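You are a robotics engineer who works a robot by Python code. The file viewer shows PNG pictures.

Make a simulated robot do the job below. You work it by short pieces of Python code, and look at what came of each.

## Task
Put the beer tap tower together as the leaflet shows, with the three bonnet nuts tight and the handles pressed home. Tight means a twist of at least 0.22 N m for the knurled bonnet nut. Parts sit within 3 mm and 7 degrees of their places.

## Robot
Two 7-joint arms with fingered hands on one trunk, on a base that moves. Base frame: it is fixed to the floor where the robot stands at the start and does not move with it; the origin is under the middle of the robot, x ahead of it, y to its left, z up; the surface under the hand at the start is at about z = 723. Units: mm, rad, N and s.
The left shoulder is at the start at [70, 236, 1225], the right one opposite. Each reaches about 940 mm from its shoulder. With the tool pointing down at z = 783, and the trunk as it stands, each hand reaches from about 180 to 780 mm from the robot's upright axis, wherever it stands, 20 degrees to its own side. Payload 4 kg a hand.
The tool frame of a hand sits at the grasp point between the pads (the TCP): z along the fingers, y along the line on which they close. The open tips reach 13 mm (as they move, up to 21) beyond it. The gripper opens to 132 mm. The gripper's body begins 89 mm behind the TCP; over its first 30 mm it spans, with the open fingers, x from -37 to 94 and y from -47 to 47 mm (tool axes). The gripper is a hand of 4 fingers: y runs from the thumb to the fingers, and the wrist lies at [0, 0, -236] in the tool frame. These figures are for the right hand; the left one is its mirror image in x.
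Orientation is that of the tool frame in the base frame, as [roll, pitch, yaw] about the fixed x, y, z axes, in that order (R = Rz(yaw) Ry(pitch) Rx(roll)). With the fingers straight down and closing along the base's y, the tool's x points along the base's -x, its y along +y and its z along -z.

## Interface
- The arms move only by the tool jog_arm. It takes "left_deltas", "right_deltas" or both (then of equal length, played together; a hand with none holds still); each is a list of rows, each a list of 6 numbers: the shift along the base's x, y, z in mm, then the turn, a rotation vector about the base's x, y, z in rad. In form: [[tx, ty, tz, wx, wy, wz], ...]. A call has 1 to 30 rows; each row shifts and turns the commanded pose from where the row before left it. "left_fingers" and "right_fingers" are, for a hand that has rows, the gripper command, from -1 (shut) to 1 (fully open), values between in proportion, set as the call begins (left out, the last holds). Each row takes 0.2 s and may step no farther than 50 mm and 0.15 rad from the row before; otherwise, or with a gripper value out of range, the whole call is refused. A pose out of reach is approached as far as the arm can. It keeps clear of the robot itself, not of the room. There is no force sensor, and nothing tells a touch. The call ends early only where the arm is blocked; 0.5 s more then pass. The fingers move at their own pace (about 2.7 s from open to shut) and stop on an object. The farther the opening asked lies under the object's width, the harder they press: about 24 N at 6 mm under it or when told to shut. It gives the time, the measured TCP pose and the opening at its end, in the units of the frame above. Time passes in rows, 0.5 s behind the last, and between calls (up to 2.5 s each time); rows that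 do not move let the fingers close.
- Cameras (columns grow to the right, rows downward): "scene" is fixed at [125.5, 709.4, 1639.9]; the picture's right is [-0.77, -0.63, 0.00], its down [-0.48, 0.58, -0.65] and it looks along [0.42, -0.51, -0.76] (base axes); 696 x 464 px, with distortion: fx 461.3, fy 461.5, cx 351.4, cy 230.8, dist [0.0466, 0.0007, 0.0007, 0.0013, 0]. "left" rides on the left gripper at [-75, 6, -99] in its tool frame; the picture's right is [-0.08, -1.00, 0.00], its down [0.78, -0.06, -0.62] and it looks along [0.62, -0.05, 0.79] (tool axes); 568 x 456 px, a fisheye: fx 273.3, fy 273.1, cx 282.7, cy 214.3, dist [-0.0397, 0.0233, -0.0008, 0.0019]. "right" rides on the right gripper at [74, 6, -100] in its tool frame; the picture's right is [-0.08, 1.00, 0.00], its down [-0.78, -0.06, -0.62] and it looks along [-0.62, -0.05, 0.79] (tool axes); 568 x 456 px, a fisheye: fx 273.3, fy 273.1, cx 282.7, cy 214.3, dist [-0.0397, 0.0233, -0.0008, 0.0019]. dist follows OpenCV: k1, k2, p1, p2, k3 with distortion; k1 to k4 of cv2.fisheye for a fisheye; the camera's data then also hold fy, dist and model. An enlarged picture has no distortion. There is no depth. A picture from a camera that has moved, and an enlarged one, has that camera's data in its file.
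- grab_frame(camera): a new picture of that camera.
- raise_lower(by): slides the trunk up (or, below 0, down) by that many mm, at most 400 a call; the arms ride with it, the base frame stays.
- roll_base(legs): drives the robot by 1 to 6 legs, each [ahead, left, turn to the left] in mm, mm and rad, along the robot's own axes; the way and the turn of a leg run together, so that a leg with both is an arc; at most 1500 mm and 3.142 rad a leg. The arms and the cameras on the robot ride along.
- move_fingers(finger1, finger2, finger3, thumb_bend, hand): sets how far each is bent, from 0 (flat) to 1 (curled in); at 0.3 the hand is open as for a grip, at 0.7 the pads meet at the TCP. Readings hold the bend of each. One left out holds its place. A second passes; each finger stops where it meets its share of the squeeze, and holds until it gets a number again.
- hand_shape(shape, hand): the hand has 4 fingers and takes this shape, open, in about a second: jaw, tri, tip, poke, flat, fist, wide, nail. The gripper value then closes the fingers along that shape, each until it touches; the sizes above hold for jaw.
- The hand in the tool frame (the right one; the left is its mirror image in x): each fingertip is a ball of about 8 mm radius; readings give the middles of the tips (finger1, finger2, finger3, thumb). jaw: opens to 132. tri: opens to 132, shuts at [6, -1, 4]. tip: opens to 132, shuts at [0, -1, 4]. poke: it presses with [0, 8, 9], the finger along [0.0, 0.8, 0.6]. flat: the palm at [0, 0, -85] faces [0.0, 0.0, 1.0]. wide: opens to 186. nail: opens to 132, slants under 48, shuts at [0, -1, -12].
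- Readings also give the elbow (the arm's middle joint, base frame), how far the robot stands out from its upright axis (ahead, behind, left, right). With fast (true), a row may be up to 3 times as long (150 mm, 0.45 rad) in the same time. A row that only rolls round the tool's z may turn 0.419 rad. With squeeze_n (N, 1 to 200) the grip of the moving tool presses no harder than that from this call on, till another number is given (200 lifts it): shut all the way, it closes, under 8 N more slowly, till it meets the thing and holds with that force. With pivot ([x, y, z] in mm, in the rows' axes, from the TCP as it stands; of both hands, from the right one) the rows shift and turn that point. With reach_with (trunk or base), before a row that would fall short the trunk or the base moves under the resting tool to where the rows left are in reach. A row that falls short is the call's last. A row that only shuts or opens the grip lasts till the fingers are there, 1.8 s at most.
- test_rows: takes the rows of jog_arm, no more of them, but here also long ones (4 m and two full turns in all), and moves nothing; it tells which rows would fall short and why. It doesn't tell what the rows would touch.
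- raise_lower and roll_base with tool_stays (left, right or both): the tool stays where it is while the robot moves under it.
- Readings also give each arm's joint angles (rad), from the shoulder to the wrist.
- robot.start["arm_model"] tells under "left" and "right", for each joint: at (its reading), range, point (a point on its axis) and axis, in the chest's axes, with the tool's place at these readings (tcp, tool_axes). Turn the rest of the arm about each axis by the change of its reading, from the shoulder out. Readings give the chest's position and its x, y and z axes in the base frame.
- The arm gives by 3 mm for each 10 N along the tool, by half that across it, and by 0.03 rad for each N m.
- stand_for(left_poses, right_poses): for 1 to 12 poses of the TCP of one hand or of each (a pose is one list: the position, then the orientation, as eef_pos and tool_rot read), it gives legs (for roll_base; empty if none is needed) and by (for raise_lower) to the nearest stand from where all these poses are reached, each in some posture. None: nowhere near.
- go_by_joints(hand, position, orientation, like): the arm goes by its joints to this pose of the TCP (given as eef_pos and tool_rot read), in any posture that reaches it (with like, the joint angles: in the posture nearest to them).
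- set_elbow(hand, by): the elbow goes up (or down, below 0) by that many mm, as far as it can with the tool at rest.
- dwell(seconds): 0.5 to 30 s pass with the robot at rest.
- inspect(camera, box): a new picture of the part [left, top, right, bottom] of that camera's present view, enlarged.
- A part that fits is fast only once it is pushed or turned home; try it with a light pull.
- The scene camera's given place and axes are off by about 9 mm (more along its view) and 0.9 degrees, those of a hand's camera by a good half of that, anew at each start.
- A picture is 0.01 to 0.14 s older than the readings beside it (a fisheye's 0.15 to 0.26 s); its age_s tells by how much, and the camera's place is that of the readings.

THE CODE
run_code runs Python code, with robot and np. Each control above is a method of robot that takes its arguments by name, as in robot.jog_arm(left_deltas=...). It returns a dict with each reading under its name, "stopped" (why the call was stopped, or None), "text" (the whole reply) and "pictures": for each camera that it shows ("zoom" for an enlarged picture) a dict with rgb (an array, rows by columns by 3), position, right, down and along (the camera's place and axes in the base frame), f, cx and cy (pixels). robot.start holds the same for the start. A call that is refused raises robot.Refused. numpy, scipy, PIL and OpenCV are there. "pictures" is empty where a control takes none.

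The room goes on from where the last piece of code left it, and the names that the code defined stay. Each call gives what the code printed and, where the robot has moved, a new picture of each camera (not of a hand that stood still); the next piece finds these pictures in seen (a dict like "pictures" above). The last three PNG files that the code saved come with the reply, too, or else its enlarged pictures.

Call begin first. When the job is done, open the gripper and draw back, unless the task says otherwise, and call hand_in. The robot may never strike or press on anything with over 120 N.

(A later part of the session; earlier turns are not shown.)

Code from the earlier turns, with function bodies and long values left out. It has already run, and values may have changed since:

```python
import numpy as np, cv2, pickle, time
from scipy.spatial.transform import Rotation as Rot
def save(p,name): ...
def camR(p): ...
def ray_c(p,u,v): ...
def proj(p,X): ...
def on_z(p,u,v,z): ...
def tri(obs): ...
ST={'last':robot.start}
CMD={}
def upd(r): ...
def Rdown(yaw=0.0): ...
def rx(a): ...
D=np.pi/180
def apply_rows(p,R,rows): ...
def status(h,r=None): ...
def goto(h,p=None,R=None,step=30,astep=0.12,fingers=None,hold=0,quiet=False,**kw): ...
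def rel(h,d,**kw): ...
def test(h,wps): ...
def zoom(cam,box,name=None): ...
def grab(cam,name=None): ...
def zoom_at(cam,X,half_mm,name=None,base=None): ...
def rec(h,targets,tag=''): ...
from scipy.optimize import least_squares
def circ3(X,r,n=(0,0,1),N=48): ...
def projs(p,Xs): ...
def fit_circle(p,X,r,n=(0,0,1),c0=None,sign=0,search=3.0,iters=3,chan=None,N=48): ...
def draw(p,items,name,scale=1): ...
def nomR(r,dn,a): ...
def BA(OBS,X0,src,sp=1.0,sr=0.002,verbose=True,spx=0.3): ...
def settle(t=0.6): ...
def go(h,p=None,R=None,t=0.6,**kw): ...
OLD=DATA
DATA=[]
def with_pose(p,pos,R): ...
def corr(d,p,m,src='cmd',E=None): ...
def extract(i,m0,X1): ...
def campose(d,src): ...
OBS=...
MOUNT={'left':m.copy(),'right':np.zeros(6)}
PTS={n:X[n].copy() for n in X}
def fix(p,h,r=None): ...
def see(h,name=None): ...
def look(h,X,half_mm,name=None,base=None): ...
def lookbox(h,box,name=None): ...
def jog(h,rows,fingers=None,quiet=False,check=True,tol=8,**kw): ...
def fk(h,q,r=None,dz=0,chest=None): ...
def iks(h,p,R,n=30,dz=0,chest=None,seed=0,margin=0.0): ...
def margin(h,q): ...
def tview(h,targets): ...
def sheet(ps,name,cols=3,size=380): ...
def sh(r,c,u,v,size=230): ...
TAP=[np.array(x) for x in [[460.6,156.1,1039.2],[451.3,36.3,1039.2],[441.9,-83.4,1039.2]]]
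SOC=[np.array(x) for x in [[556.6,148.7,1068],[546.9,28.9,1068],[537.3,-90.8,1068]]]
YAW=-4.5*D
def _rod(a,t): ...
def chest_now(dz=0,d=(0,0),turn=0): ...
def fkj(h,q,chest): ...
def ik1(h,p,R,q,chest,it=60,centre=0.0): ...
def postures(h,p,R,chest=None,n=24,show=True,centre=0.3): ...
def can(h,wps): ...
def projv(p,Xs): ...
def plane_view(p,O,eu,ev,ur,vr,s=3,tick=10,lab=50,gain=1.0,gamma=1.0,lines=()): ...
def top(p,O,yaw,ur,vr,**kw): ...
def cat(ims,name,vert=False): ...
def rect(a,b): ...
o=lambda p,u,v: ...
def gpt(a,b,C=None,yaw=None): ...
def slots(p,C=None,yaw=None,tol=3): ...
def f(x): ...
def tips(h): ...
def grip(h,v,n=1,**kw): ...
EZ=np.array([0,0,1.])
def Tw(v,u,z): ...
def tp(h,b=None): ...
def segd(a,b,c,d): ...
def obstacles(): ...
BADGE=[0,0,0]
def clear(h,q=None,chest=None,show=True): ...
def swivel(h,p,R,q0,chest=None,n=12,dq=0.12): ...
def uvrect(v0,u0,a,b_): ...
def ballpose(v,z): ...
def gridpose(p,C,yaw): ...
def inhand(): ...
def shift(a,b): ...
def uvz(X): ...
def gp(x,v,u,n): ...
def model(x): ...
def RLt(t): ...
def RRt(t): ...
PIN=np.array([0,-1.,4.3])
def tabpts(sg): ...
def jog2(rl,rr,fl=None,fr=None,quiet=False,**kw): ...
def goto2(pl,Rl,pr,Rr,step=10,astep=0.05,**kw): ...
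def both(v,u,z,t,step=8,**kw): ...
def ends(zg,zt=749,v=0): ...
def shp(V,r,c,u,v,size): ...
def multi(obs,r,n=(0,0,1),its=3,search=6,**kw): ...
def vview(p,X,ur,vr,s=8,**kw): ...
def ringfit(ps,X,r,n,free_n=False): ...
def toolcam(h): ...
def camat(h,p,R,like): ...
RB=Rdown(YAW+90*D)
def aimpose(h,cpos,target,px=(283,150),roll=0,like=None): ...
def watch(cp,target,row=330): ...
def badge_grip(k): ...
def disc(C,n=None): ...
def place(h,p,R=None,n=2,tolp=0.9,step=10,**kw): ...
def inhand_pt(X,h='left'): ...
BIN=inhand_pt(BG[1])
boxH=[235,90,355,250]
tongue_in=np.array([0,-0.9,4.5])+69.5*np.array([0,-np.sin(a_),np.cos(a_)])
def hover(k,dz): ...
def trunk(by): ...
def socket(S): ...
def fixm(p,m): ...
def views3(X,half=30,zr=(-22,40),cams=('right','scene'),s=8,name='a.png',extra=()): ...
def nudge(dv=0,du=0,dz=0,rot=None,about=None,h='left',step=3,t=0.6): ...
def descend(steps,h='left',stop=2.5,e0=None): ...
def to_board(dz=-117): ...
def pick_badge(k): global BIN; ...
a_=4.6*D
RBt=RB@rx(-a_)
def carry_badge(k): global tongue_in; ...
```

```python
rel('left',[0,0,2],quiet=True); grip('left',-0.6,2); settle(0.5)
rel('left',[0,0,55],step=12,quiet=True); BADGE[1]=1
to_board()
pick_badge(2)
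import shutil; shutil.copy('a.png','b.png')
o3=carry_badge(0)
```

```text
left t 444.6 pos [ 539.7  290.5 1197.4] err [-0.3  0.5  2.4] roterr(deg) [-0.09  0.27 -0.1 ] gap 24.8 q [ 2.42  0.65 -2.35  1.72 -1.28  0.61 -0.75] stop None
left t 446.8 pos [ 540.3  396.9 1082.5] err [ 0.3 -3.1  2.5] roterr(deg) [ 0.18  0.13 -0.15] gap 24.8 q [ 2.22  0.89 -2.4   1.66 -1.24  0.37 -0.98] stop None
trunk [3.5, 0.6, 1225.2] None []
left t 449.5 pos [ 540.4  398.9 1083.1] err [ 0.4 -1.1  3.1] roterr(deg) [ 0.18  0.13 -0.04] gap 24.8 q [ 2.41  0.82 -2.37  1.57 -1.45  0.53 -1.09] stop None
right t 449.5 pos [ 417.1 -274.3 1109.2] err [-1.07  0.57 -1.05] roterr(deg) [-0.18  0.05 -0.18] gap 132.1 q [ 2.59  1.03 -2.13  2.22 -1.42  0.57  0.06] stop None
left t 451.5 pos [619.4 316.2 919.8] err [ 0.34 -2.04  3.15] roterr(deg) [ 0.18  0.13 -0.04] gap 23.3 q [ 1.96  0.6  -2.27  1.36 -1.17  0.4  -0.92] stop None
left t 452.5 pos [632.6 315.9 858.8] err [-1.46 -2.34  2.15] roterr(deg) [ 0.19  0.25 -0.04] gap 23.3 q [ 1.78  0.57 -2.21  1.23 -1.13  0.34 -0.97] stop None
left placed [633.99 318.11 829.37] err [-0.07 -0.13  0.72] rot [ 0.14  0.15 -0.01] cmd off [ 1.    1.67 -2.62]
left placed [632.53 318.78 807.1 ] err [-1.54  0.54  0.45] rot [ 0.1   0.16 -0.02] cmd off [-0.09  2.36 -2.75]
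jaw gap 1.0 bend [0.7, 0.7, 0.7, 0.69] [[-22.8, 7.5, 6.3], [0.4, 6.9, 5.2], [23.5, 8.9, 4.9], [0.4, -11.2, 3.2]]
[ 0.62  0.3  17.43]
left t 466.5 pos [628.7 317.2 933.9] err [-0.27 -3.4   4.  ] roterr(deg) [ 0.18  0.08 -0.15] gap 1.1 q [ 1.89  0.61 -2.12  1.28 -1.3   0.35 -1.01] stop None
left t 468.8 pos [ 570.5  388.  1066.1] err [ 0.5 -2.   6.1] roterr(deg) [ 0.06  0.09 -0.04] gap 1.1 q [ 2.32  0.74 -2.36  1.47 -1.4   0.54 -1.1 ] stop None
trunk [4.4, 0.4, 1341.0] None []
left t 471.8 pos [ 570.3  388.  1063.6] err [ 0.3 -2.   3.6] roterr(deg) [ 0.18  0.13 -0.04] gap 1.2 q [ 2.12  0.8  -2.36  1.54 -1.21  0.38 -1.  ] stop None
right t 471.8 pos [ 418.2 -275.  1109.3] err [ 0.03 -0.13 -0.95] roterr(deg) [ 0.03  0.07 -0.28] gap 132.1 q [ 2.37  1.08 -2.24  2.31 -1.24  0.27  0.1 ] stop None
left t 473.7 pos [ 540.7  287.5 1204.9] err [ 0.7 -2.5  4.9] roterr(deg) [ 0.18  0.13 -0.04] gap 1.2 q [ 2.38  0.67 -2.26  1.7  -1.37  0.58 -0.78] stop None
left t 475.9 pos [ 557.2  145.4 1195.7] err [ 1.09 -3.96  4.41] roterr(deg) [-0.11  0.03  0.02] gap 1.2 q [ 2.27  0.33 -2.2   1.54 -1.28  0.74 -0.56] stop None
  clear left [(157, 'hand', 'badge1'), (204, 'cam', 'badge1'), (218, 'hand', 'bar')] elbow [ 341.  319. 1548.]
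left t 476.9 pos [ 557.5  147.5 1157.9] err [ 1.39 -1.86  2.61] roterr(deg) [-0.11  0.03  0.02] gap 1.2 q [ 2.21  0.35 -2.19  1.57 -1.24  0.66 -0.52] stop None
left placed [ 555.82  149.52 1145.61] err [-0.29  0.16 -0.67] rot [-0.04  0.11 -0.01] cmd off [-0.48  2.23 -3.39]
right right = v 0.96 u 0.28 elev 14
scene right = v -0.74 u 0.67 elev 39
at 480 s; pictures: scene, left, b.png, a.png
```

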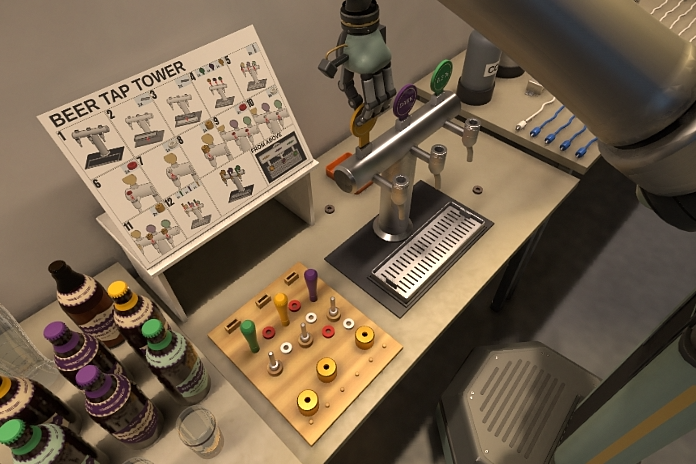

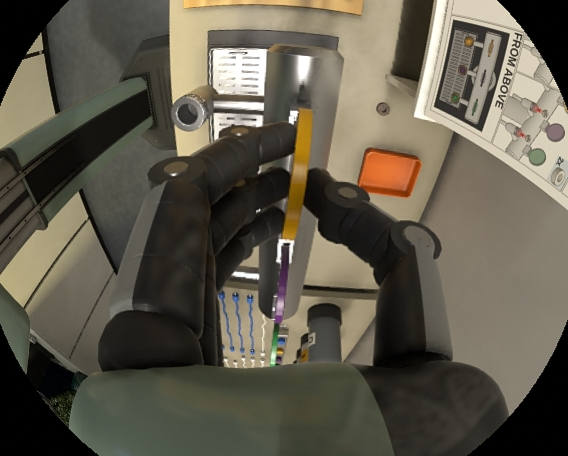

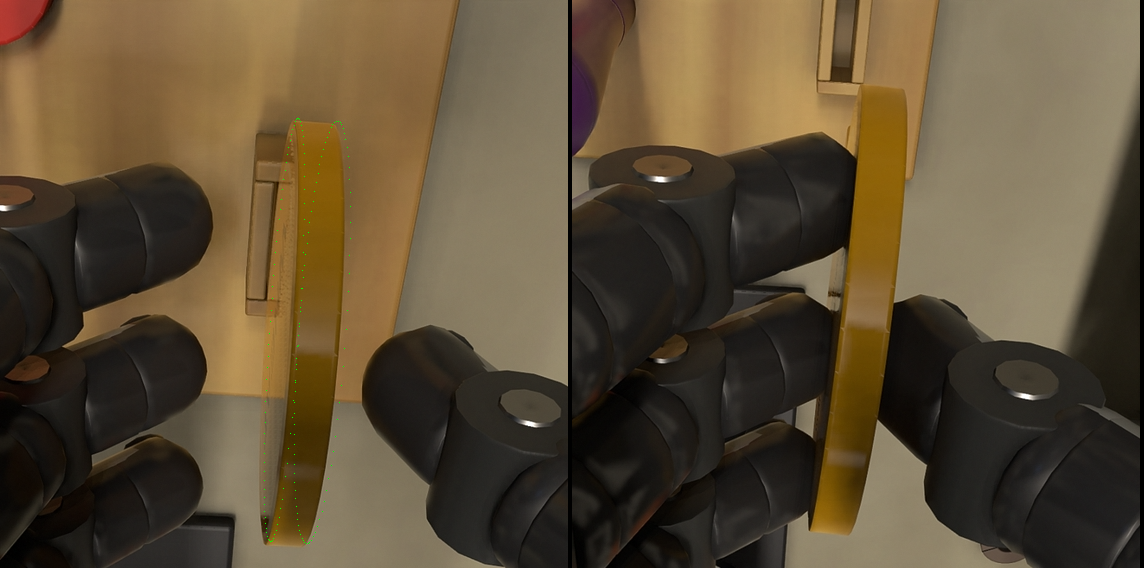

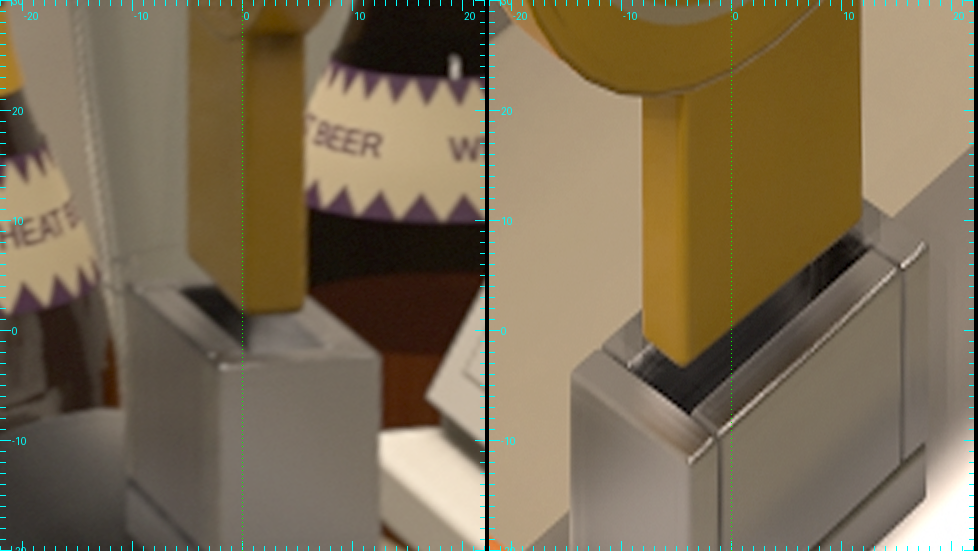

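```python
nudge(0.55,0,-0.5,rot=[0,0,2.1],about=tongue_in)
o3=views3(SOC[0],half=22,zr=(-20,30),s=11)
```

```text
left t 481.1 pos [ 556.5  148.7 1146. ] err [ 0.34 -2.83  3.6 ] roterr(deg) [0.01 0.19 0.04] gap 1.0 q [ 2.18  0.36 -2.19  1.58 -1.23  0.64 -0.48] stop None
right right = v 0.96 u 0.28 elev 14
scene right = v -0.74 u 0.67 elev 39
at 481 s; pictures: scene, a.png
```

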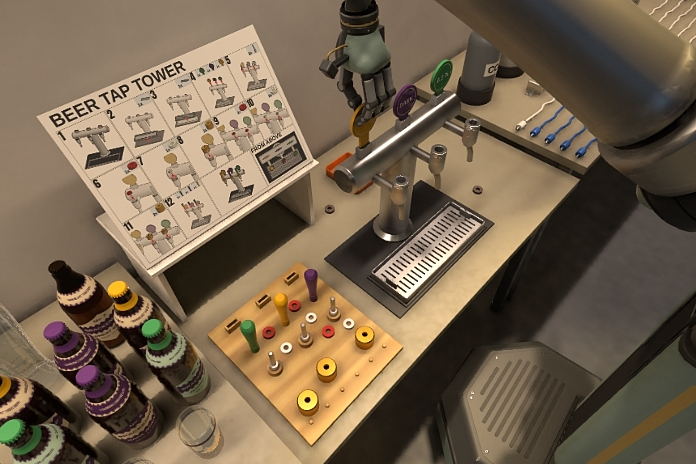

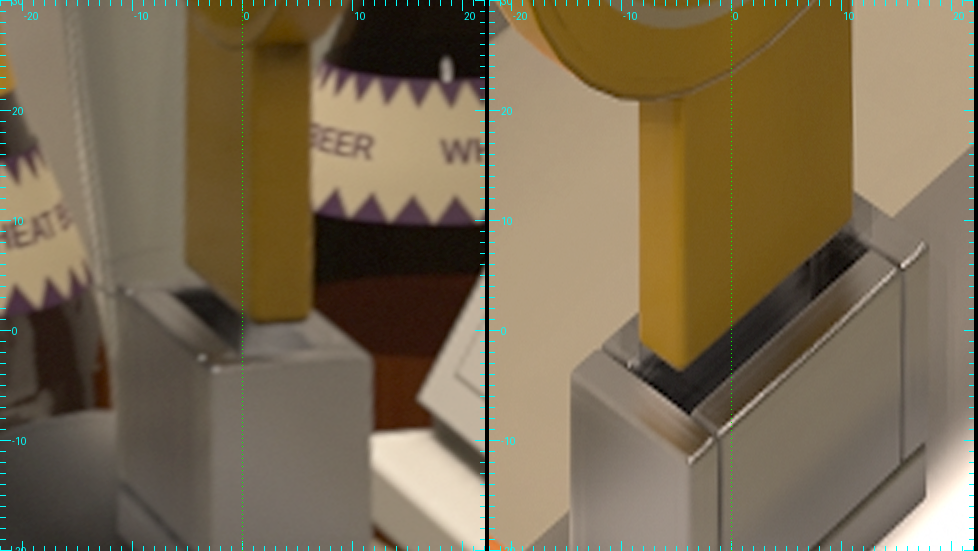

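```python
nudge(-0.3,-0.1,-1)
descend([5,10,4,2,2,2],e0=3.3)
o3=views3(SOC[0],half=22,zr=(-20,30),s=11)
```

```text
left t 482.1 pos [ 556.5  149.4 1145. ] err [ 0.63 -2.25  3.6 ] roterr(deg) [0.01 0.19 0.04] gap 1.0 q [ 2.18  0.36 -2.19  1.58 -1.23  0.63 -0.48] stop None
  z 1140.7 lag 1.0 xy err [ 0.49 -2.53] gap 1.0
  z 1129.7 lag 0.0 xy err [ 1.32 -1.82] gap 0.3
  z 1126.6 lag 1.0 xy err [ 0.64 -2.03] gap 0.3
  z 1125.7 lag 2.0 xy err [-0.62 -1.2 ] gap 0.3
  z 1125.4 lag 3.7 xy err [ 0.83 -2.16] gap 0.3
right right = v 0.96 u 0.28 elev 14
scene right = v -0.74 u 0.67 elev 39
at 488 s; pictures: scene, left, a.png
```

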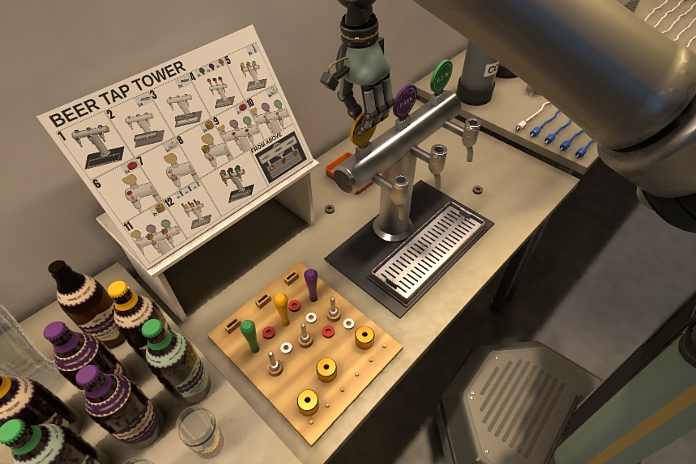

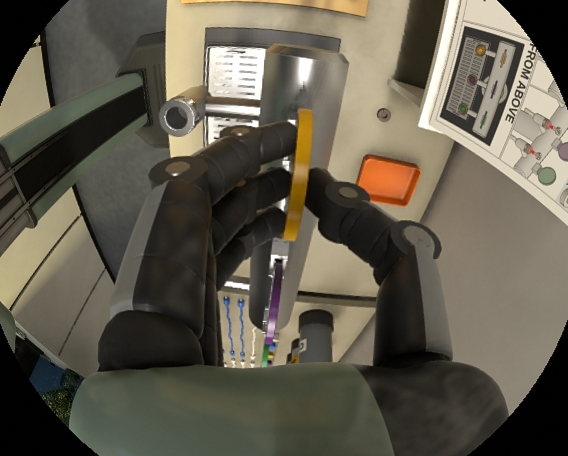

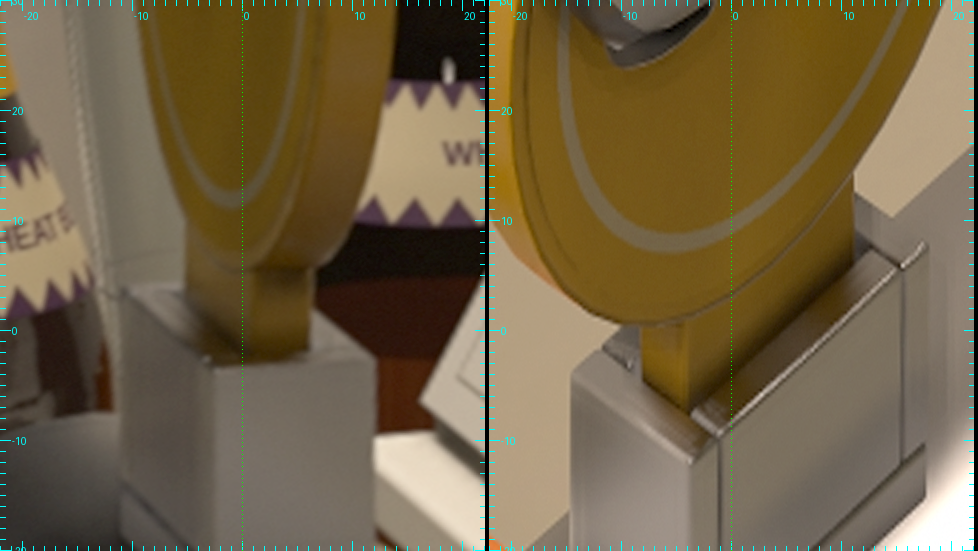

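```python
rel('left',[0,0,3],quiet=True); grip('left',-0.6,2); settle(0.5)
rel('left',[0,0,60],step=12,quiet=True); BADGE[0]=1
RP=Rdown(130*D)
goto('left',[510,330,1190],RB,step=35); upd(robot.hand_shape(shape='tip',hand='left'))
goto('left',[500,400,1000],RP,step=35,fingers=-0.55)
def lever_grip(n): return PTS[n]-[0,0,13]-RP@PIN
g=lever_grip('T1'); print(g,can('left',[(g+[0,0,70],RP),(g,RP)]))
goto('left',g+[0,0,70],RP); settle(0.5); place('left',g+[0,0,32],RP)
def lever_pts(T): return [circ3(T,3.2),circ3(T-[0,0,47.7],9),circ3(T-[0,0,59.7],16)]
z=look('left',PTS['T1']-[0,0,15],40); draw(z,lever_pts(PTS['T1']),'a.png'); tips('left')
```

```text
left t 494.9 pos [ 508.1  327.1 1193.1] err [-1.9 -2.9  3.1] roterr(deg) [0.08 0.26 0.08] gap 27.3 q [ 2.47  0.79 -2.36  1.82 -1.35  0.55 -0.8 ] stop None
left t 498.5 pos [ 500.1  398.3 1003.5] err [ 0.1 -1.7  3.5] roterr(deg) [-0.15 -0.17  0.15] gap 31.5 q [ 2.02  1.03 -2.29  1.78 -1.21  0.15 -0.17] stop None
[508.1  497.98 796.04] True
left t 500.3 pos [506.4 495.6 867.8] err [-1.7  -2.38  1.76] roterr(deg) [-0.15 -0.   -0.02] gap 30.7 q [ 1.58  1.06 -2.15  1.39 -1.01  0.1  -0.52] stop None
left placed [508.23 497.96 827.62] err [ 0.13 -0.01 -0.42] rot [-0.15  0.03  0.04] cmd off [-1.05  2.51 -3.79]
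tip gap 30.7 bend [0.01, 0.61, 0.02, 0.61] [[-22.3, 102.2, -11.8], [0.0, 21.7, 5.3], [23.2, 102.0, -11.9], [-0.3, -23.8, 3.6]]
at 505 s; pictures: scene, left, a.png
```

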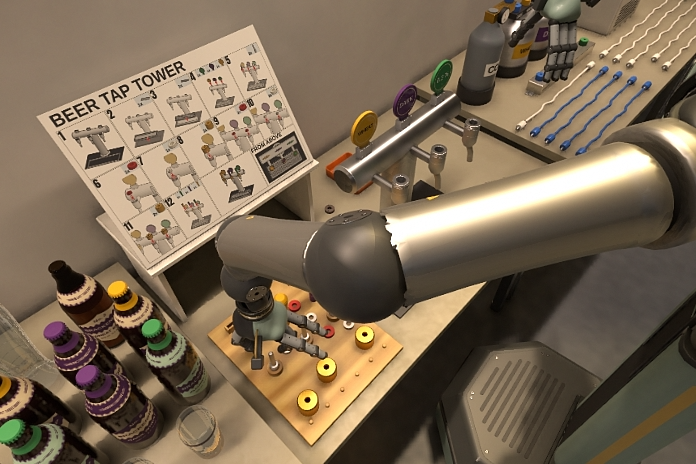

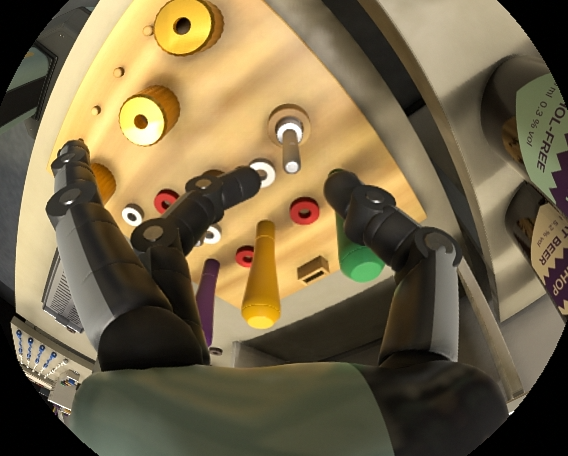

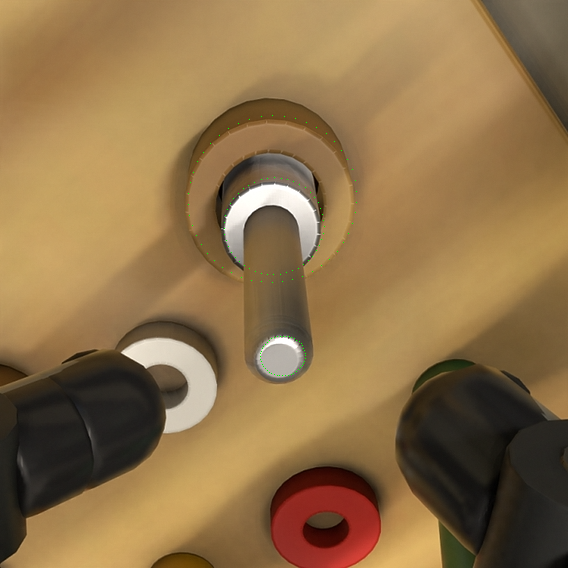

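```python
def tool_of(p):
    """tool pose consistent with picture p of the left/right camera"""
    t,Rc=toolcam('left'); R=camR(p)@Rc.T; return p['position']-R@t,R
def meas_top(X,r,half=20,search=14,**kw):
    p=look('left',X,half); c,s_,rms=fit_circle(p,X,r,search=search,iters=6,**kw); Y=on_z(p,*c,X[2]); a,R=tool_of(p)
    return R.T@(Y-a),Y,s_,rms,p
def centre_on(X,r,want=(0,-1.0),tol=0.45,n=3,**kw):
    for i in range(n):
        t,Y,s_,rms,p=meas_top(X,r,**kw); e=np.array([t[0]-want[0],t[1]-want[1],0]); print('  in tool',t,'scale %.3f rms %.2f'%(s_,rms))
        if abs(s_-1)>0.12 or rms>0.8 or np.abs(e).max()>5: draw(p,[circ3(Y,r*s_)],'a.png'); raise RuntimeError('bad fit')
        if np.abs(e).max()<tol or i==n-1: break
        d=CMD['left'][1]@e; d[2]=0; rel('left',0.9*d,quiet=True); settle(0.5)
    return t,p
def pick_lever(n):
    g=lever_grip(n); place('left',g,RP,n=1,step=8)
    t,p0=centre_on(PTS[n],3.25,sign=1,chan=(0,0,1))
    grip('left',-1,3,squeeze_n=10); settle(); tips('left')
    h0=lookbox('left',boxH)
    rel('left',[0,0,18],step=4,quiet=True); rel('left',[0,0,70],step=15,quiet=True); settle(); tips('left')
    h1=lookbox('left',boxH); cat([p0,h0,h1],'b.png'); return t
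LIN=pick_lever('T1')
```

```text
left placed [507.4  497.26 796.3 ] err [-0.7  -0.71  0.26] rot [-0.12  0.04  0.  ] cmd off [-2.18  1.57 -2.68]
  in tool [ 0.93 -1.64 -8.47] scale 1.087 rms 0.53
  in tool [-0.18 -1.42 -6.82] scale 0.813 rms 0.67
Traceback (most recent call last):
  File "code98", line 22, in <module>
    LIN=pick_lever('T1')
  File "code98", line 17, in pick_lever
    t,p0=centre_on(PTS[n],3.25,sign=1,chan=(0,0,1))
         ~~~~~~~~~^^^^^^^^^^^^^^^^^^^^^^^^^^^^^^^^^
  File "code98", line 11, in centre_on
    if abs(s_-1)>0.12 or rms>0.8 or np.abs(e).max()>5: draw(p,[circ3(Y,r*s_)],'a.png'); raise RuntimeError('bad fit')
                                                                                        ^^^^^^^^^^^^^^^^^^^^^^^^^^^^^
RuntimeError: bad fit
at 508 s; pictures: scene, left, a.png
```

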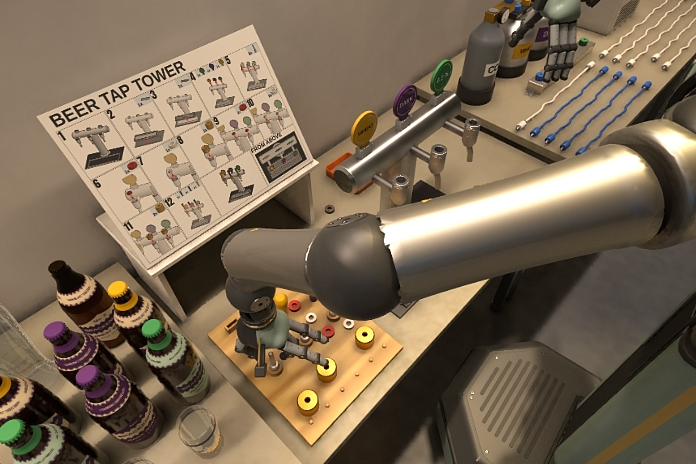

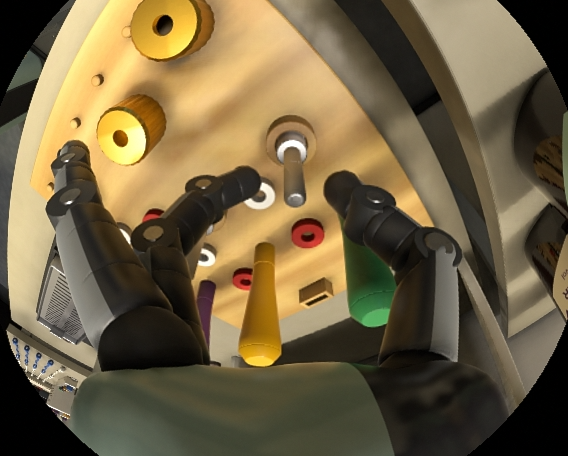

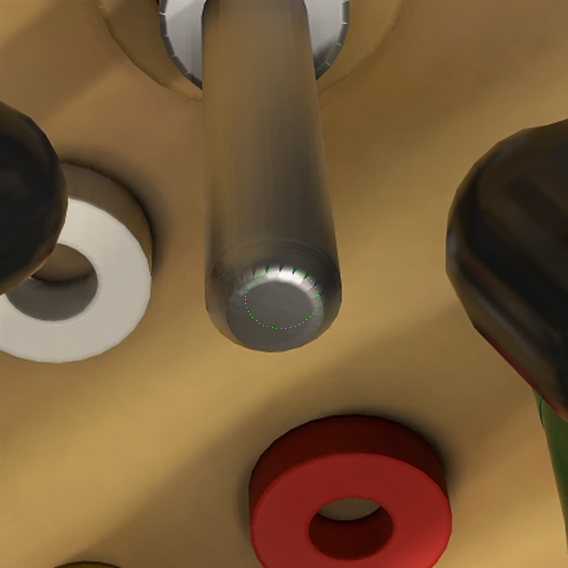

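```python
mL,XL,EL=BA(OBS,PTS,'avg',sp=0.5,sr=0.0015,spx=0.15,verbose=False); print(mL[:3],MOUNT['left'][:3])
CV=[corr(DATA[i],DATA[i]['zs'][0],mL,'avg',EL[i]) for i in sorted(EL)]
def fit_multi(ps,X,r,search=6,**kw):
    X=np.array(X,float)
    for it in range(3):
        ob=[];ss=[]
        for p in ps:
            c=proj(p,X); H,W=p['rgb'].shape[:2]; rp=r*p['f']/np.linalg.norm(X-p['position'])
            if not(rp<c[0]<W-rp and rp<c[1]<H-rp): continue
            c,s_,rms=fit_circle(p,X,r,search=search if it==0 else 3,iters=4,**kw)
            if rms<0.3 and abs(s_-1)<(0.15 if it==0 else 0.05): ob.append((p,*c)); ss.append(s_)
        X,res=tri(ob); good=[o_ for o_,e in zip(ob,res) if e<max(0.3,2*np.median(res))]; X,res=tri(good); r*=np.median(ss)
    print(X,'r %.2f'%r,len(good),'max res',max(res)); return X,r
p=CV[10]
BM={}
for n in ('W1','W2','W3'): BM[n]=(XL[n],11.95,dict(sign=1,chan=(0,0,1)))
for n in ('N1','N2','N3'): BM[n]=(XL[n],5.95,dict(sign=-1))
save(draw(p,[XL[n] for n in XL],None),'a.png')
q=DATA[1]['zs'][0]
reds={'R1':on_z(corr(OLD[1],OLD[1]['zs'][0],mL,'avg'),242,95,741),'R2':on_z(corr(OLD[0],OLD[0]['zs'][0],mL,'avg'),422,130,741),'R3':on_z(corr(OLD[1],OLD[1]['zs'][0],mL,'avg'),386,303,741)}
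for n,X in reds.items():
    print(n,end=' '); X,r=fit_multi(CV,X,13.3,search=8,sign=0,chan=(1,0,0)); BM[n]=(X,r,dict(sign=0,chan=(1,0,0)))
    print('   hole',end=' '); fit_multi(CV,X,5.7,sign=0,chan=(1,-.5,0))
print('W hole',end=' '); fit_multi(CV,XL['W1'],5.5,sign=-1,chan=(0,0,1))
print('nut face',end=' '); fit_multi(CV,XL['N2'],18,sign=1)
for n in ('T1','T2','T3'):
    print(n,'holder',end=' '); X,r=fit_multi(CV,XL[n]-[0,0,59.5],16,sign=0); BM['H'+n[1]]=(X,r,dict(sign=0))
    print(n,'collar',end=' '); X,r=fit_multi(CV,XL[n]-[0,0,47.7],8.6,sign=1,chan=(0,0,1))
```

```text
[-4.61  7.94 -0.38] [-4.61  7.94 -0.38]
R1 [576.96 450.02 740.64] r 13.07 17 max res 0.33
   hole [577.06 450.04 740.52] r 5.72 19 max res 0.21
R2 [579.32 366.75 740.46] r 13.07 16 max res 0.4
   hole [579.28 366.71 740.5 ] r 5.78 17 max res 0.22
R3 [477.63 367.95 739.4 ] r 13.01 16 max res 0.15
   hole [477.61 367.97 740.15] r 5.76 19 max res 0.17
W hole [521.91 452.4  740.52] r 5.68 19 max res 0.06
nut face [420.62 438.48 762.53] r 18.55 19 max res 0.09
T1 holder [508.73 498.49 746.41] r 15.47 13 max res 0.29
T1 collar [508.83 498.53 757.69] r 8.39 19 max res 0.18
T2 holder [502.04 413.78 745.85] r 15.50 19 max res 0.29
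T2 collar [502.11 413.74 757.61] r 8.40 19 max res 0.13
T3 holder [495.32 329.04 745.98] r 15.56 16 max res 0.34
T3 collar [495.34 328.92 757.58] r 8.36 18 max res 0.12
at 508 s; pictures: a.png
```

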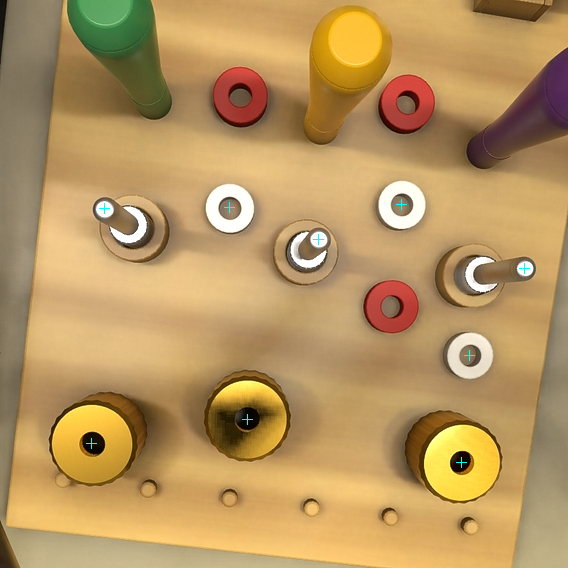

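```python
BM['R1']=(np.array([577.0,450.03,740.5]),13.05,BM['R1'][2]); BM['R2']=(np.array([579.3,366.73,740.5]),13.05,BM['R2'][2]); BM['R3']=(np.array([477.62,367.96,740.3]),13.05,BM['R3'][2])
for n in '123':
    BM['N'+n]=(XL['N'+n],18.55,dict(sign=0)); BM['H'+n]=(XL['T'+n]*[1,1,0]+[0,0,746],15.5,dict(sign=0)); BM['C'+n]=(XL['T'+n]*[1,1,0]+[0,0,757.6],8.4,dict(sign=1,chan=(0,0,1)))
PTS.update({n:BM[n][0] for n in ('R1','R2','R3')})
def locate(model=None,show=False,nmax=7):
    """tool pose of the left hand from known circles in its camera; returns p,R"""
    model=BM if model is None else model; b=see('left'); ob=[]; ims=[]
    for n,(X,r,kw) in sorted(model.items(),key=lambda a:np.linalg.norm(a[1][0]-b['position'])):
        c=proj(b,X)
        if not(60<c[0]<500 and 22<c[1]<345): continue
        if len(ob)>=nmax: break
        p=look('left',X,r*1.9+3,base=b); pxmm=p['f']/np.linalg.norm(X-p['position'])
        c,s_,rms=fit_circle(p,X,r,search=2.0*pxmm,iters=7,N=72,**kw); ok=abs(s_-1)*r<0.22 and rms/pxmm<0.06 and np.linalg.norm(c-proj(p,X))<3*pxmm
        if show: print('   ',n,'r %.2f rms %.3f'%(s_*r,rms/pxmm),(c-proj(p,X))/pxmm,ok)
        if ok: ob.append((n,X,ray_c(p,*c)))
    P0,R0=b['position'],camR(b)
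    def f(x):
        V=(np.array([o_[1] for o_ in ob])-P0-x[:3])@(Rot.from_rotvec(x[3:]).as_matrix()@R0); d=np.linalg.norm(V,axis=1)[:,None]
        return np.r_[((V/d-np.array([o_[2] for o_ in ob]))*d/0.12).ravel(),x[:3]/0.8,x[3:]/0.002]
    if not ob: print('  locate: nothing seen'); return tool_of(b)
    s=least_squares(f,np.zeros(6),loss='soft_l1'); res=np.linalg.norm(s.fun[:-6].reshape(-1,3),axis=1)*.12
    print('  locate',[(o_[0],round(float(e),2)) for o_,e in zip(ob,res)],'shift',s.x[:3],s.x[3:]/D)
    return tool_of(with_pose(b,P0+s.x[:3],Rot.from_rotvec(s.x[3:]).as_matrix()@R0))
def centre_on(X,want,tol=0.4,tolz=0.8,n=3,model=None,show=False):
    """move until point X lies at 'want' in the tool frame"""
    for i in range(n):
        a,R=locate(model,show); t=R.T@(X-a); e=t-want; print('  in tool',t)
        if np.abs(e).max()>6: raise RuntimeError('far off')
        if (np.abs(e[:2]).max()<tol and abs(e[2])<tolz) or i==n-1: break
        rel('left',0.85*(R@e),quiet=True); settle(0.5)
    return t
def pick_lever(n,first=True):
    g=lever_grip(n)
    if first: goto('left',g+[0,0,70],RP,fingers=-0.55); settle(0.5); place('left',g+[0,0,25],RP,n=0); place('left',g,RP,n=0,step=8)
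    t=centre_on(PTS[n],PIN-[0,0,13],show=not first); p0=lookbox('left',boxH)
    grip('left',-1,3,squeeze_n=10); settle(); tips('left')
    h0=lookbox('left',boxH); BM.pop('C'+n[1])
    rel('left',[0,0,18],step=4,quiet=True); rel('left',[0,0,70],step=15,quiet=True); settle(); tips('left')
    h1=lookbox('left',boxH); cat([p0,h0,h1],'b.png'); return t
LIN=pick_lever('T1',False)
```

```text
N1 r 18.60 rms 0.055 [-1.31  0.68] True
    C1 r 8.41 rms 0.032 [-0.44  1.09] True
    H1 r 15.81 rms 0.073 [-0.39  0.76] False
    N2 r 18.59 rms 0.058 [-1.31  1.04] True
    W1 r 11.97 rms 0.022 [-0.43  1.13] True
    C2 r 8.53 rms 0.060 [-0.9   0.56] True
    H2 r 15.48 rms 0.090 [-0.17  1.65] False
    R1 r 13.47 rms 0.027 [-0.19  1.3 ] False
    R3 r 12.55 rms 0.071 [-1.92  0.75] False
    W2 r 11.92 rms 0.028 [-0.53  1.42] True
    N3 r 18.11 rms 0.221 [0.53 0.15] False
    C3 r 8.75 rms 0.099 [ 0.8  -1.02] False
    H3 r 16.68 rms 0.143 [-0.49  0.13] False
    R2 r 13.42 rms 0.059 [-0.46  1.49] False
    W3 r 11.51 rms 0.091 [-0.53  1.45] False
  locate [('N1', 0.02), ('C1', 0.1), ('N2', 0.07), ('W1', 0.07), ('C2', 0.67), ('W2', 0.15)] shift [ 0.18  0.61 -1.28] [-0.    0.05 -0.01]
  in tool [-0.44 -0.78 -8.14]
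    N1 r 18.68 rms 0.030 [-0.21 -0.86] True
    C1 r 8.42 rms 0.045 [0.33 0.2 ] True
    H1 r 15.53 rms 0.049 [0.38 0.35] True
    N2 r 18.65 rms 0.018 [-0.47 -0.2 ] True
    W1 r 12.02 rms 0.022 [0.26 0.3 ] True
    C2 r 8.82 rms 0.053 [-0.6   0.37] False
    H2 r 15.82 rms 0.083 [0.03 0.74] False
    R1 r 13.51 rms 0.027 [0.49 0.55] False
    R3 r 13.11 rms 0.090 [-0.68  0.18] False
    W2 r 12.01 rms 0.027 [-0.01  0.61] True
    N3 r 18.06 rms 0.238 [-0.07 -0.25] False
    C3 r 9.01 rms 0.062 [-1.39  0.17] False
    H3 r 15.13 rms 0.119 [-0.38 -0.56] False
    R2 r 13.49 rms 0.047 [0.16 0.8 ] False
    W3 r 12.42 rms 0.071 [-1.12  0.47] False
  locate [('N1', 0.02), ('C1', 0.04), ('H1', 0.16), ('N2', 0.11), ('W1', 0.06), ('W2', 0.05)] shift [ 0.11 -0.47 -0.95] [-0.01  0.07  0.05]
  in tool [ 0.25 -0.7  -9.33]
tip gap 9.1 bend [0.26, 0.69, 0.26, 0.67] [[-22.6, 78.4, 3.1], [0.4, 10.0, 3.7], [23.3, 79.4, 3.5], [0.5, -12.9, 3.1]]
tip gap 9.1 bend [0.26, 0.69, 0.26, 0.67] [[-22.6, 78.4, 3.1], [0.4, 10.0, 3.7], [22.8, 77.5, 3.9], [0.5, -12.9, 3.1]]
at 516 s; pictures: scene, left, b.png
```

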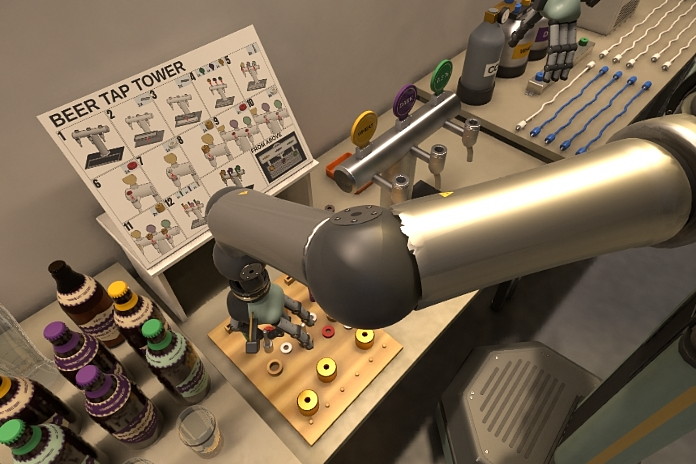

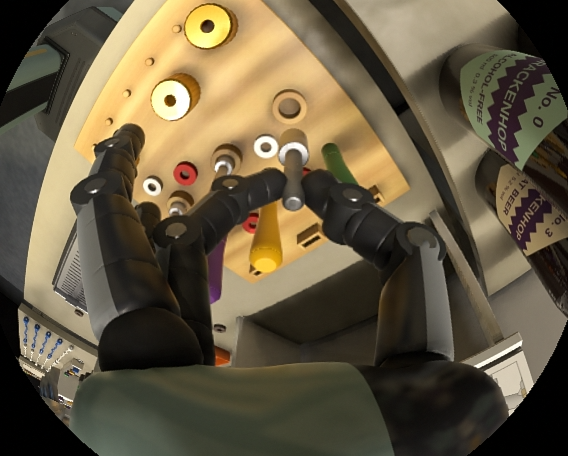

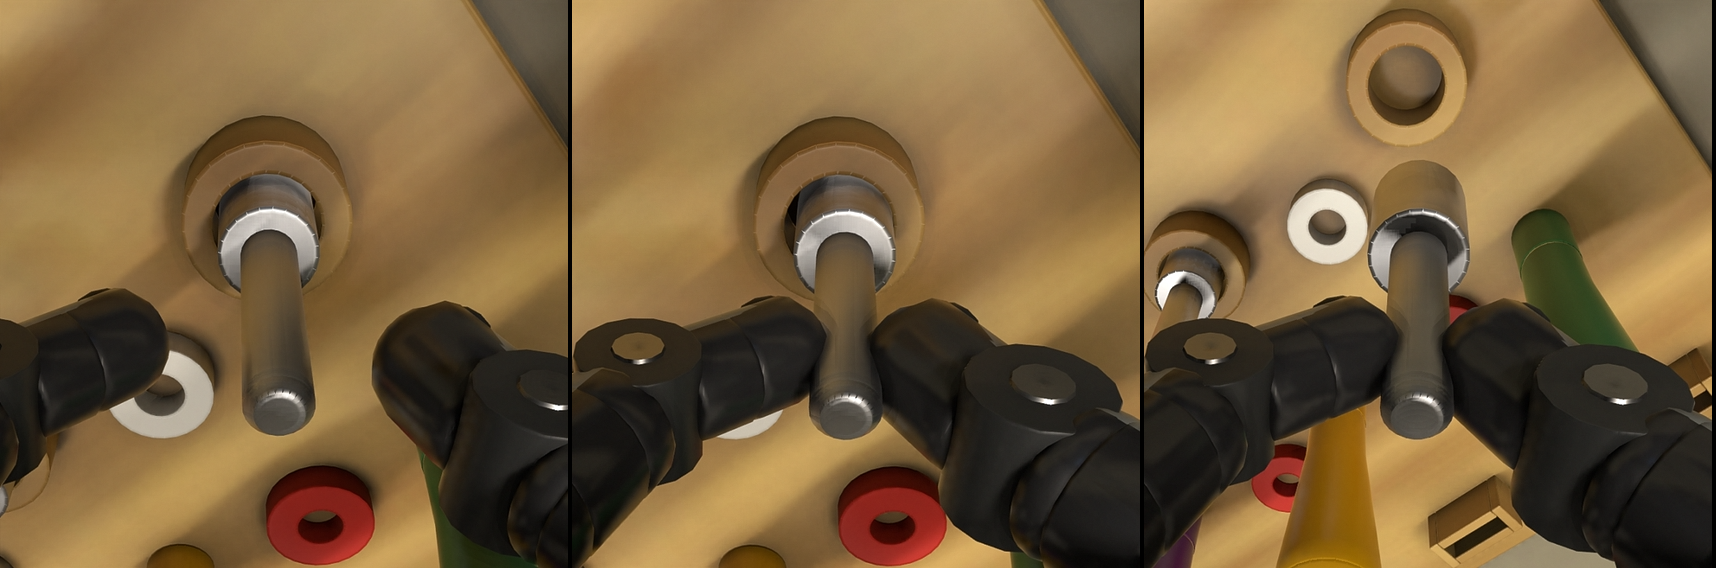

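```python
def toolpic(box):
    """left picture with its camera given in the tool frame"""
    t,Rc=toolcam('left'); return with_pose(zoom('left',box),t,Rc)
def pinch_mid():
    f=np.array(ST['last']['left_fingertips']); return (f[1]+f[3])/2
def upright(axis,R0):
    """tool orientation near R0 that makes the tool-frame axis point straight down"""
    a=R0@(axis/np.linalg.norm(axis)); w=np.cross(a,-EZ); return Rot.from_rotvec(w/max(np.linalg.norm(w),1e-9)*np.arcsin(np.linalg.norm(w))).as_matrix()@R0
def lever_inhand(LIN):
    p=toolpic([262,120,326,184]); X=np.array([LIN[0],-1.5,LIN[2]+47.1])
    c,s_,rms=fit_circle(p,X,8.4,sign=1,chan=(0,0,1),search=16,iters=8,N=72); C=on_z(p,*c,X[2]); draw(p,[circ3(C,8.4*s_)],'c.png')
    top_=np.array([0.25*LIN[0],-1.35,3.6]); ax=(C-top_)/np.linalg.norm(C-top_); print('collar',C,'r',8.4*s_,rms,'lean deg',ax[:2]/D)
    return C+24.3*ax,ax
FOOT,AX=lever_inhand(LIN)
RT=upright(AX,RB)
def over(X,dz,pt,R): return np.array(X)+[0,0,dz]-R@pt
path=[([450,330,1100],Rdown(110*D)),([425,150,1160],RB),(over(TAP[2],45,FOOT,RT),RT)]
print(can('left',path))
for p,R in path: goto('left',p,R,step=25); clear('left')
settle(0.5); place('left',over(TAP[2],5,FOOT,RT),RT,n=0)
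def tapmodel(k): return {'o':(TAP[k],15.2,dict(sign=0))}
def left_top(X,half=24,s=11,circles=()):
    p=look('left',X,half*1.2); L=[[(r*np.cos(t),r*np.sin(t)) for t in np.linspace(0,2*np.pi,40)] for r in circles]
    return top(p,X,YAW,(-half,half),(-half,half),s=s,tick=1,lab=10,gamma=.8,lines=L)
o3=views3(TAP[2],half=22,zr=(-15,35),s=11,extra=[left_top(TAP[2],circles=(10,15.5))])
```

```text
collar [ 0.49 -1.91 37.77] r 8.407829268102883 0.5687446633911803 lean deg [ 0.73 -0.94]
True
left t 519.2 pos [ 452.2  329.4 1106.5] err [ 2.2 -0.6  6.5] roterr(deg) [-0.01  0.03  0.39] gap 9.1 q [ 2.24  1.03 -2.2   2.08 -1.38  0.27 -0.24] stop None
  clear left [(158, 'hand', 'badge0'), (200, 'hand', 'tap0'), (200, 'hand', 'bar')] elbow [ 241.  518. 1461.]
left t 521.9 pos [ 425.3  149.  1165.9] err [ 0.3 -1.   5.9] roterr(deg) [-0.09  0.33  0.13] gap 9.0 q [ 2.3   0.61 -2.01  2.18 -1.23  0.48 -0.12] stop None
  clear left [(142, 'hand', 'badge0'), (166, 'cam', 'badge0'), (167, 'hand', 'badge1')] elbow [ 304.  407. 1542.]
left t 524.5 pos [ 443.   -84.3 1149.7] err [ 2.39 -1.02  3.4 ] roterr(deg) [-0.28 -0.14  0.2 ] gap 9.0 q [ 2.16 -0.04 -1.87  1.67 -1.19  0.56  0.09] stop None
  clear left [(107, 'hand', 'badge2'), (127, 'cam', 'badge1'), (135, 'cam', 'badge2')] elbow [ 363.  185. 1528.]
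left placed [ 441.37  -83.01 1108.4 ] err [0.76 0.27 2.1 ] rot [0.23 0.25 0.2 ] cmd off [-0.77  2.17 -2.24]
right right = v 0.98 u 0.19 elev 30
scene right = v -0.90 u 0.44 elev 36
at 527 s; pictures: scene, left, c.png, a.png
```

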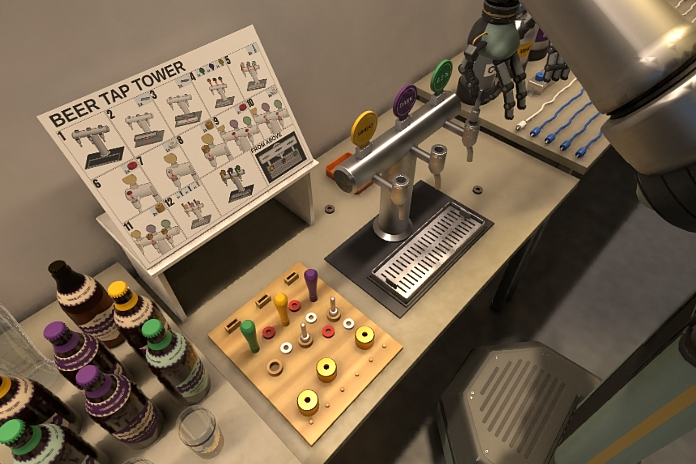

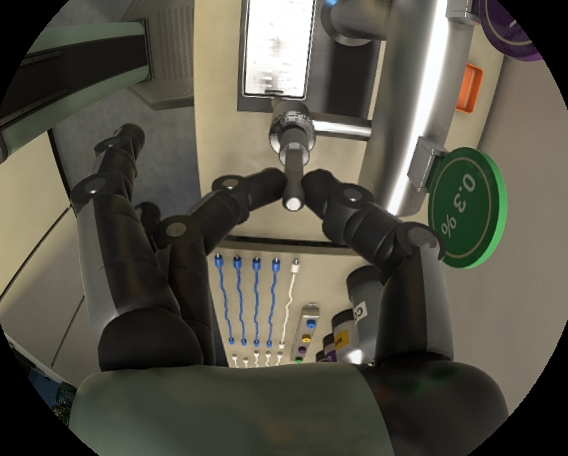

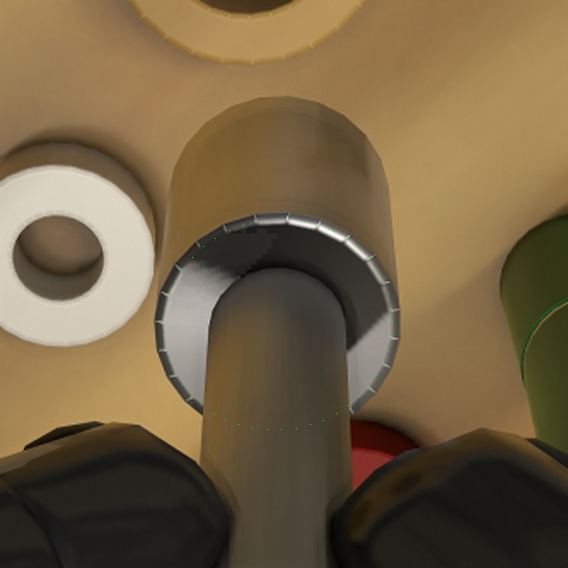

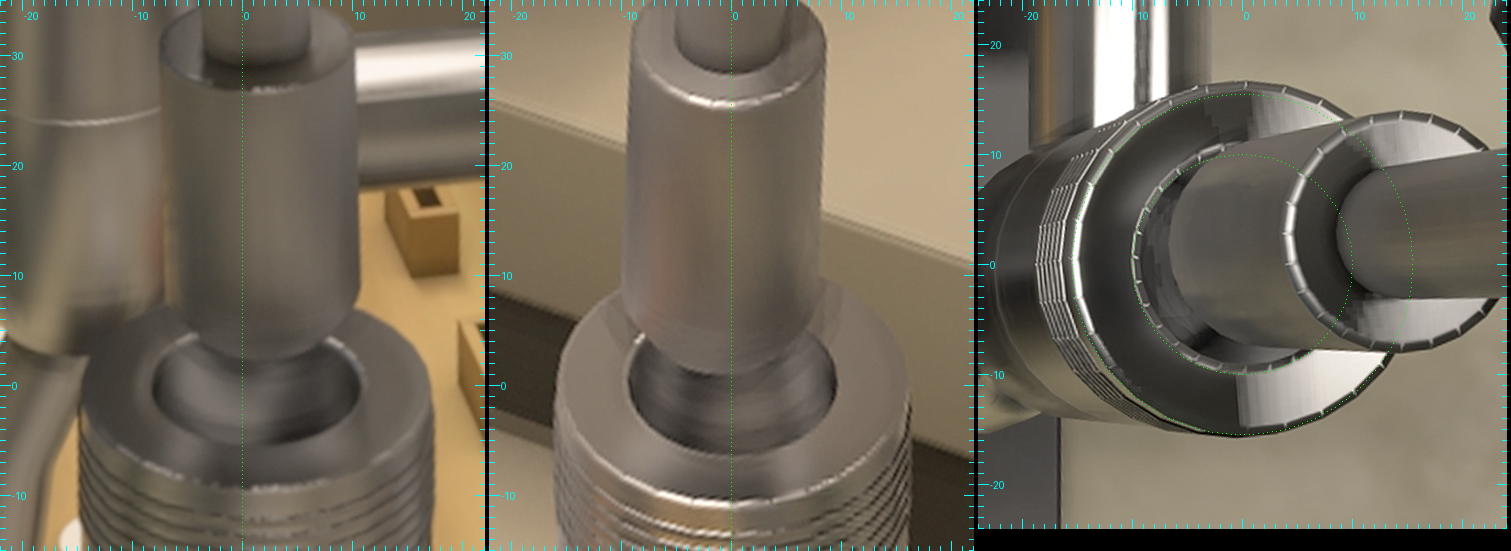

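```python
nudge(-0.65,1.0,-3)
e0=(tp('left')[0]-CMD['left'][0])[2]; print(e0)
descend([4,4,8,5,2,2,2,2],e0=e0)
o3=views3(TAP[2],half=22,zr=(-15,35),s=11,extra=[left_top(TAP[2],circles=(10,15.5))])
```

```text
left t 528.4 pos [ 439.6  -83.7 1105.1] err [ 0.48 -1.65  4.03] roterr(deg) [0.21 0.23 0.26] gap 9.0 q [ 2.09 -0.06 -1.92  1.69 -1.14  0.49  0.12] stop None
4.0956705505050195
  z 1100.4 lag -0.7 xy err [ 0.98 -2.33] gap 9.0
  z 1096.9 lag -0.3 xy err [ 1.12 -2.17] gap 9.0
  z 1088.7 lag -0.5 xy err [ 0.95 -3.57] gap 9.0
  z 1083.6 lag -0.6 xy err [ 0.66 -2.18] gap 8.9
  z 1082.5 lag 0.3 xy err [ 1.48 -2.31] gap 8.9
  z 1079.6 lag -0.5 xy err [ 2.22 -1.59] gap 8.9
  z 1077.4 lag -0.8 xy err [ 0.66 -2.2 ] gap 8.9
  z 1076.6 lag 0.5 xy err [ 1.29 -2.61] gap 8.9
right right = v 0.98 u 0.19 elev 30
scene right = v -0.90 u 0.44 elev 36
at 538 s; pictures: scene, left, a.png
```

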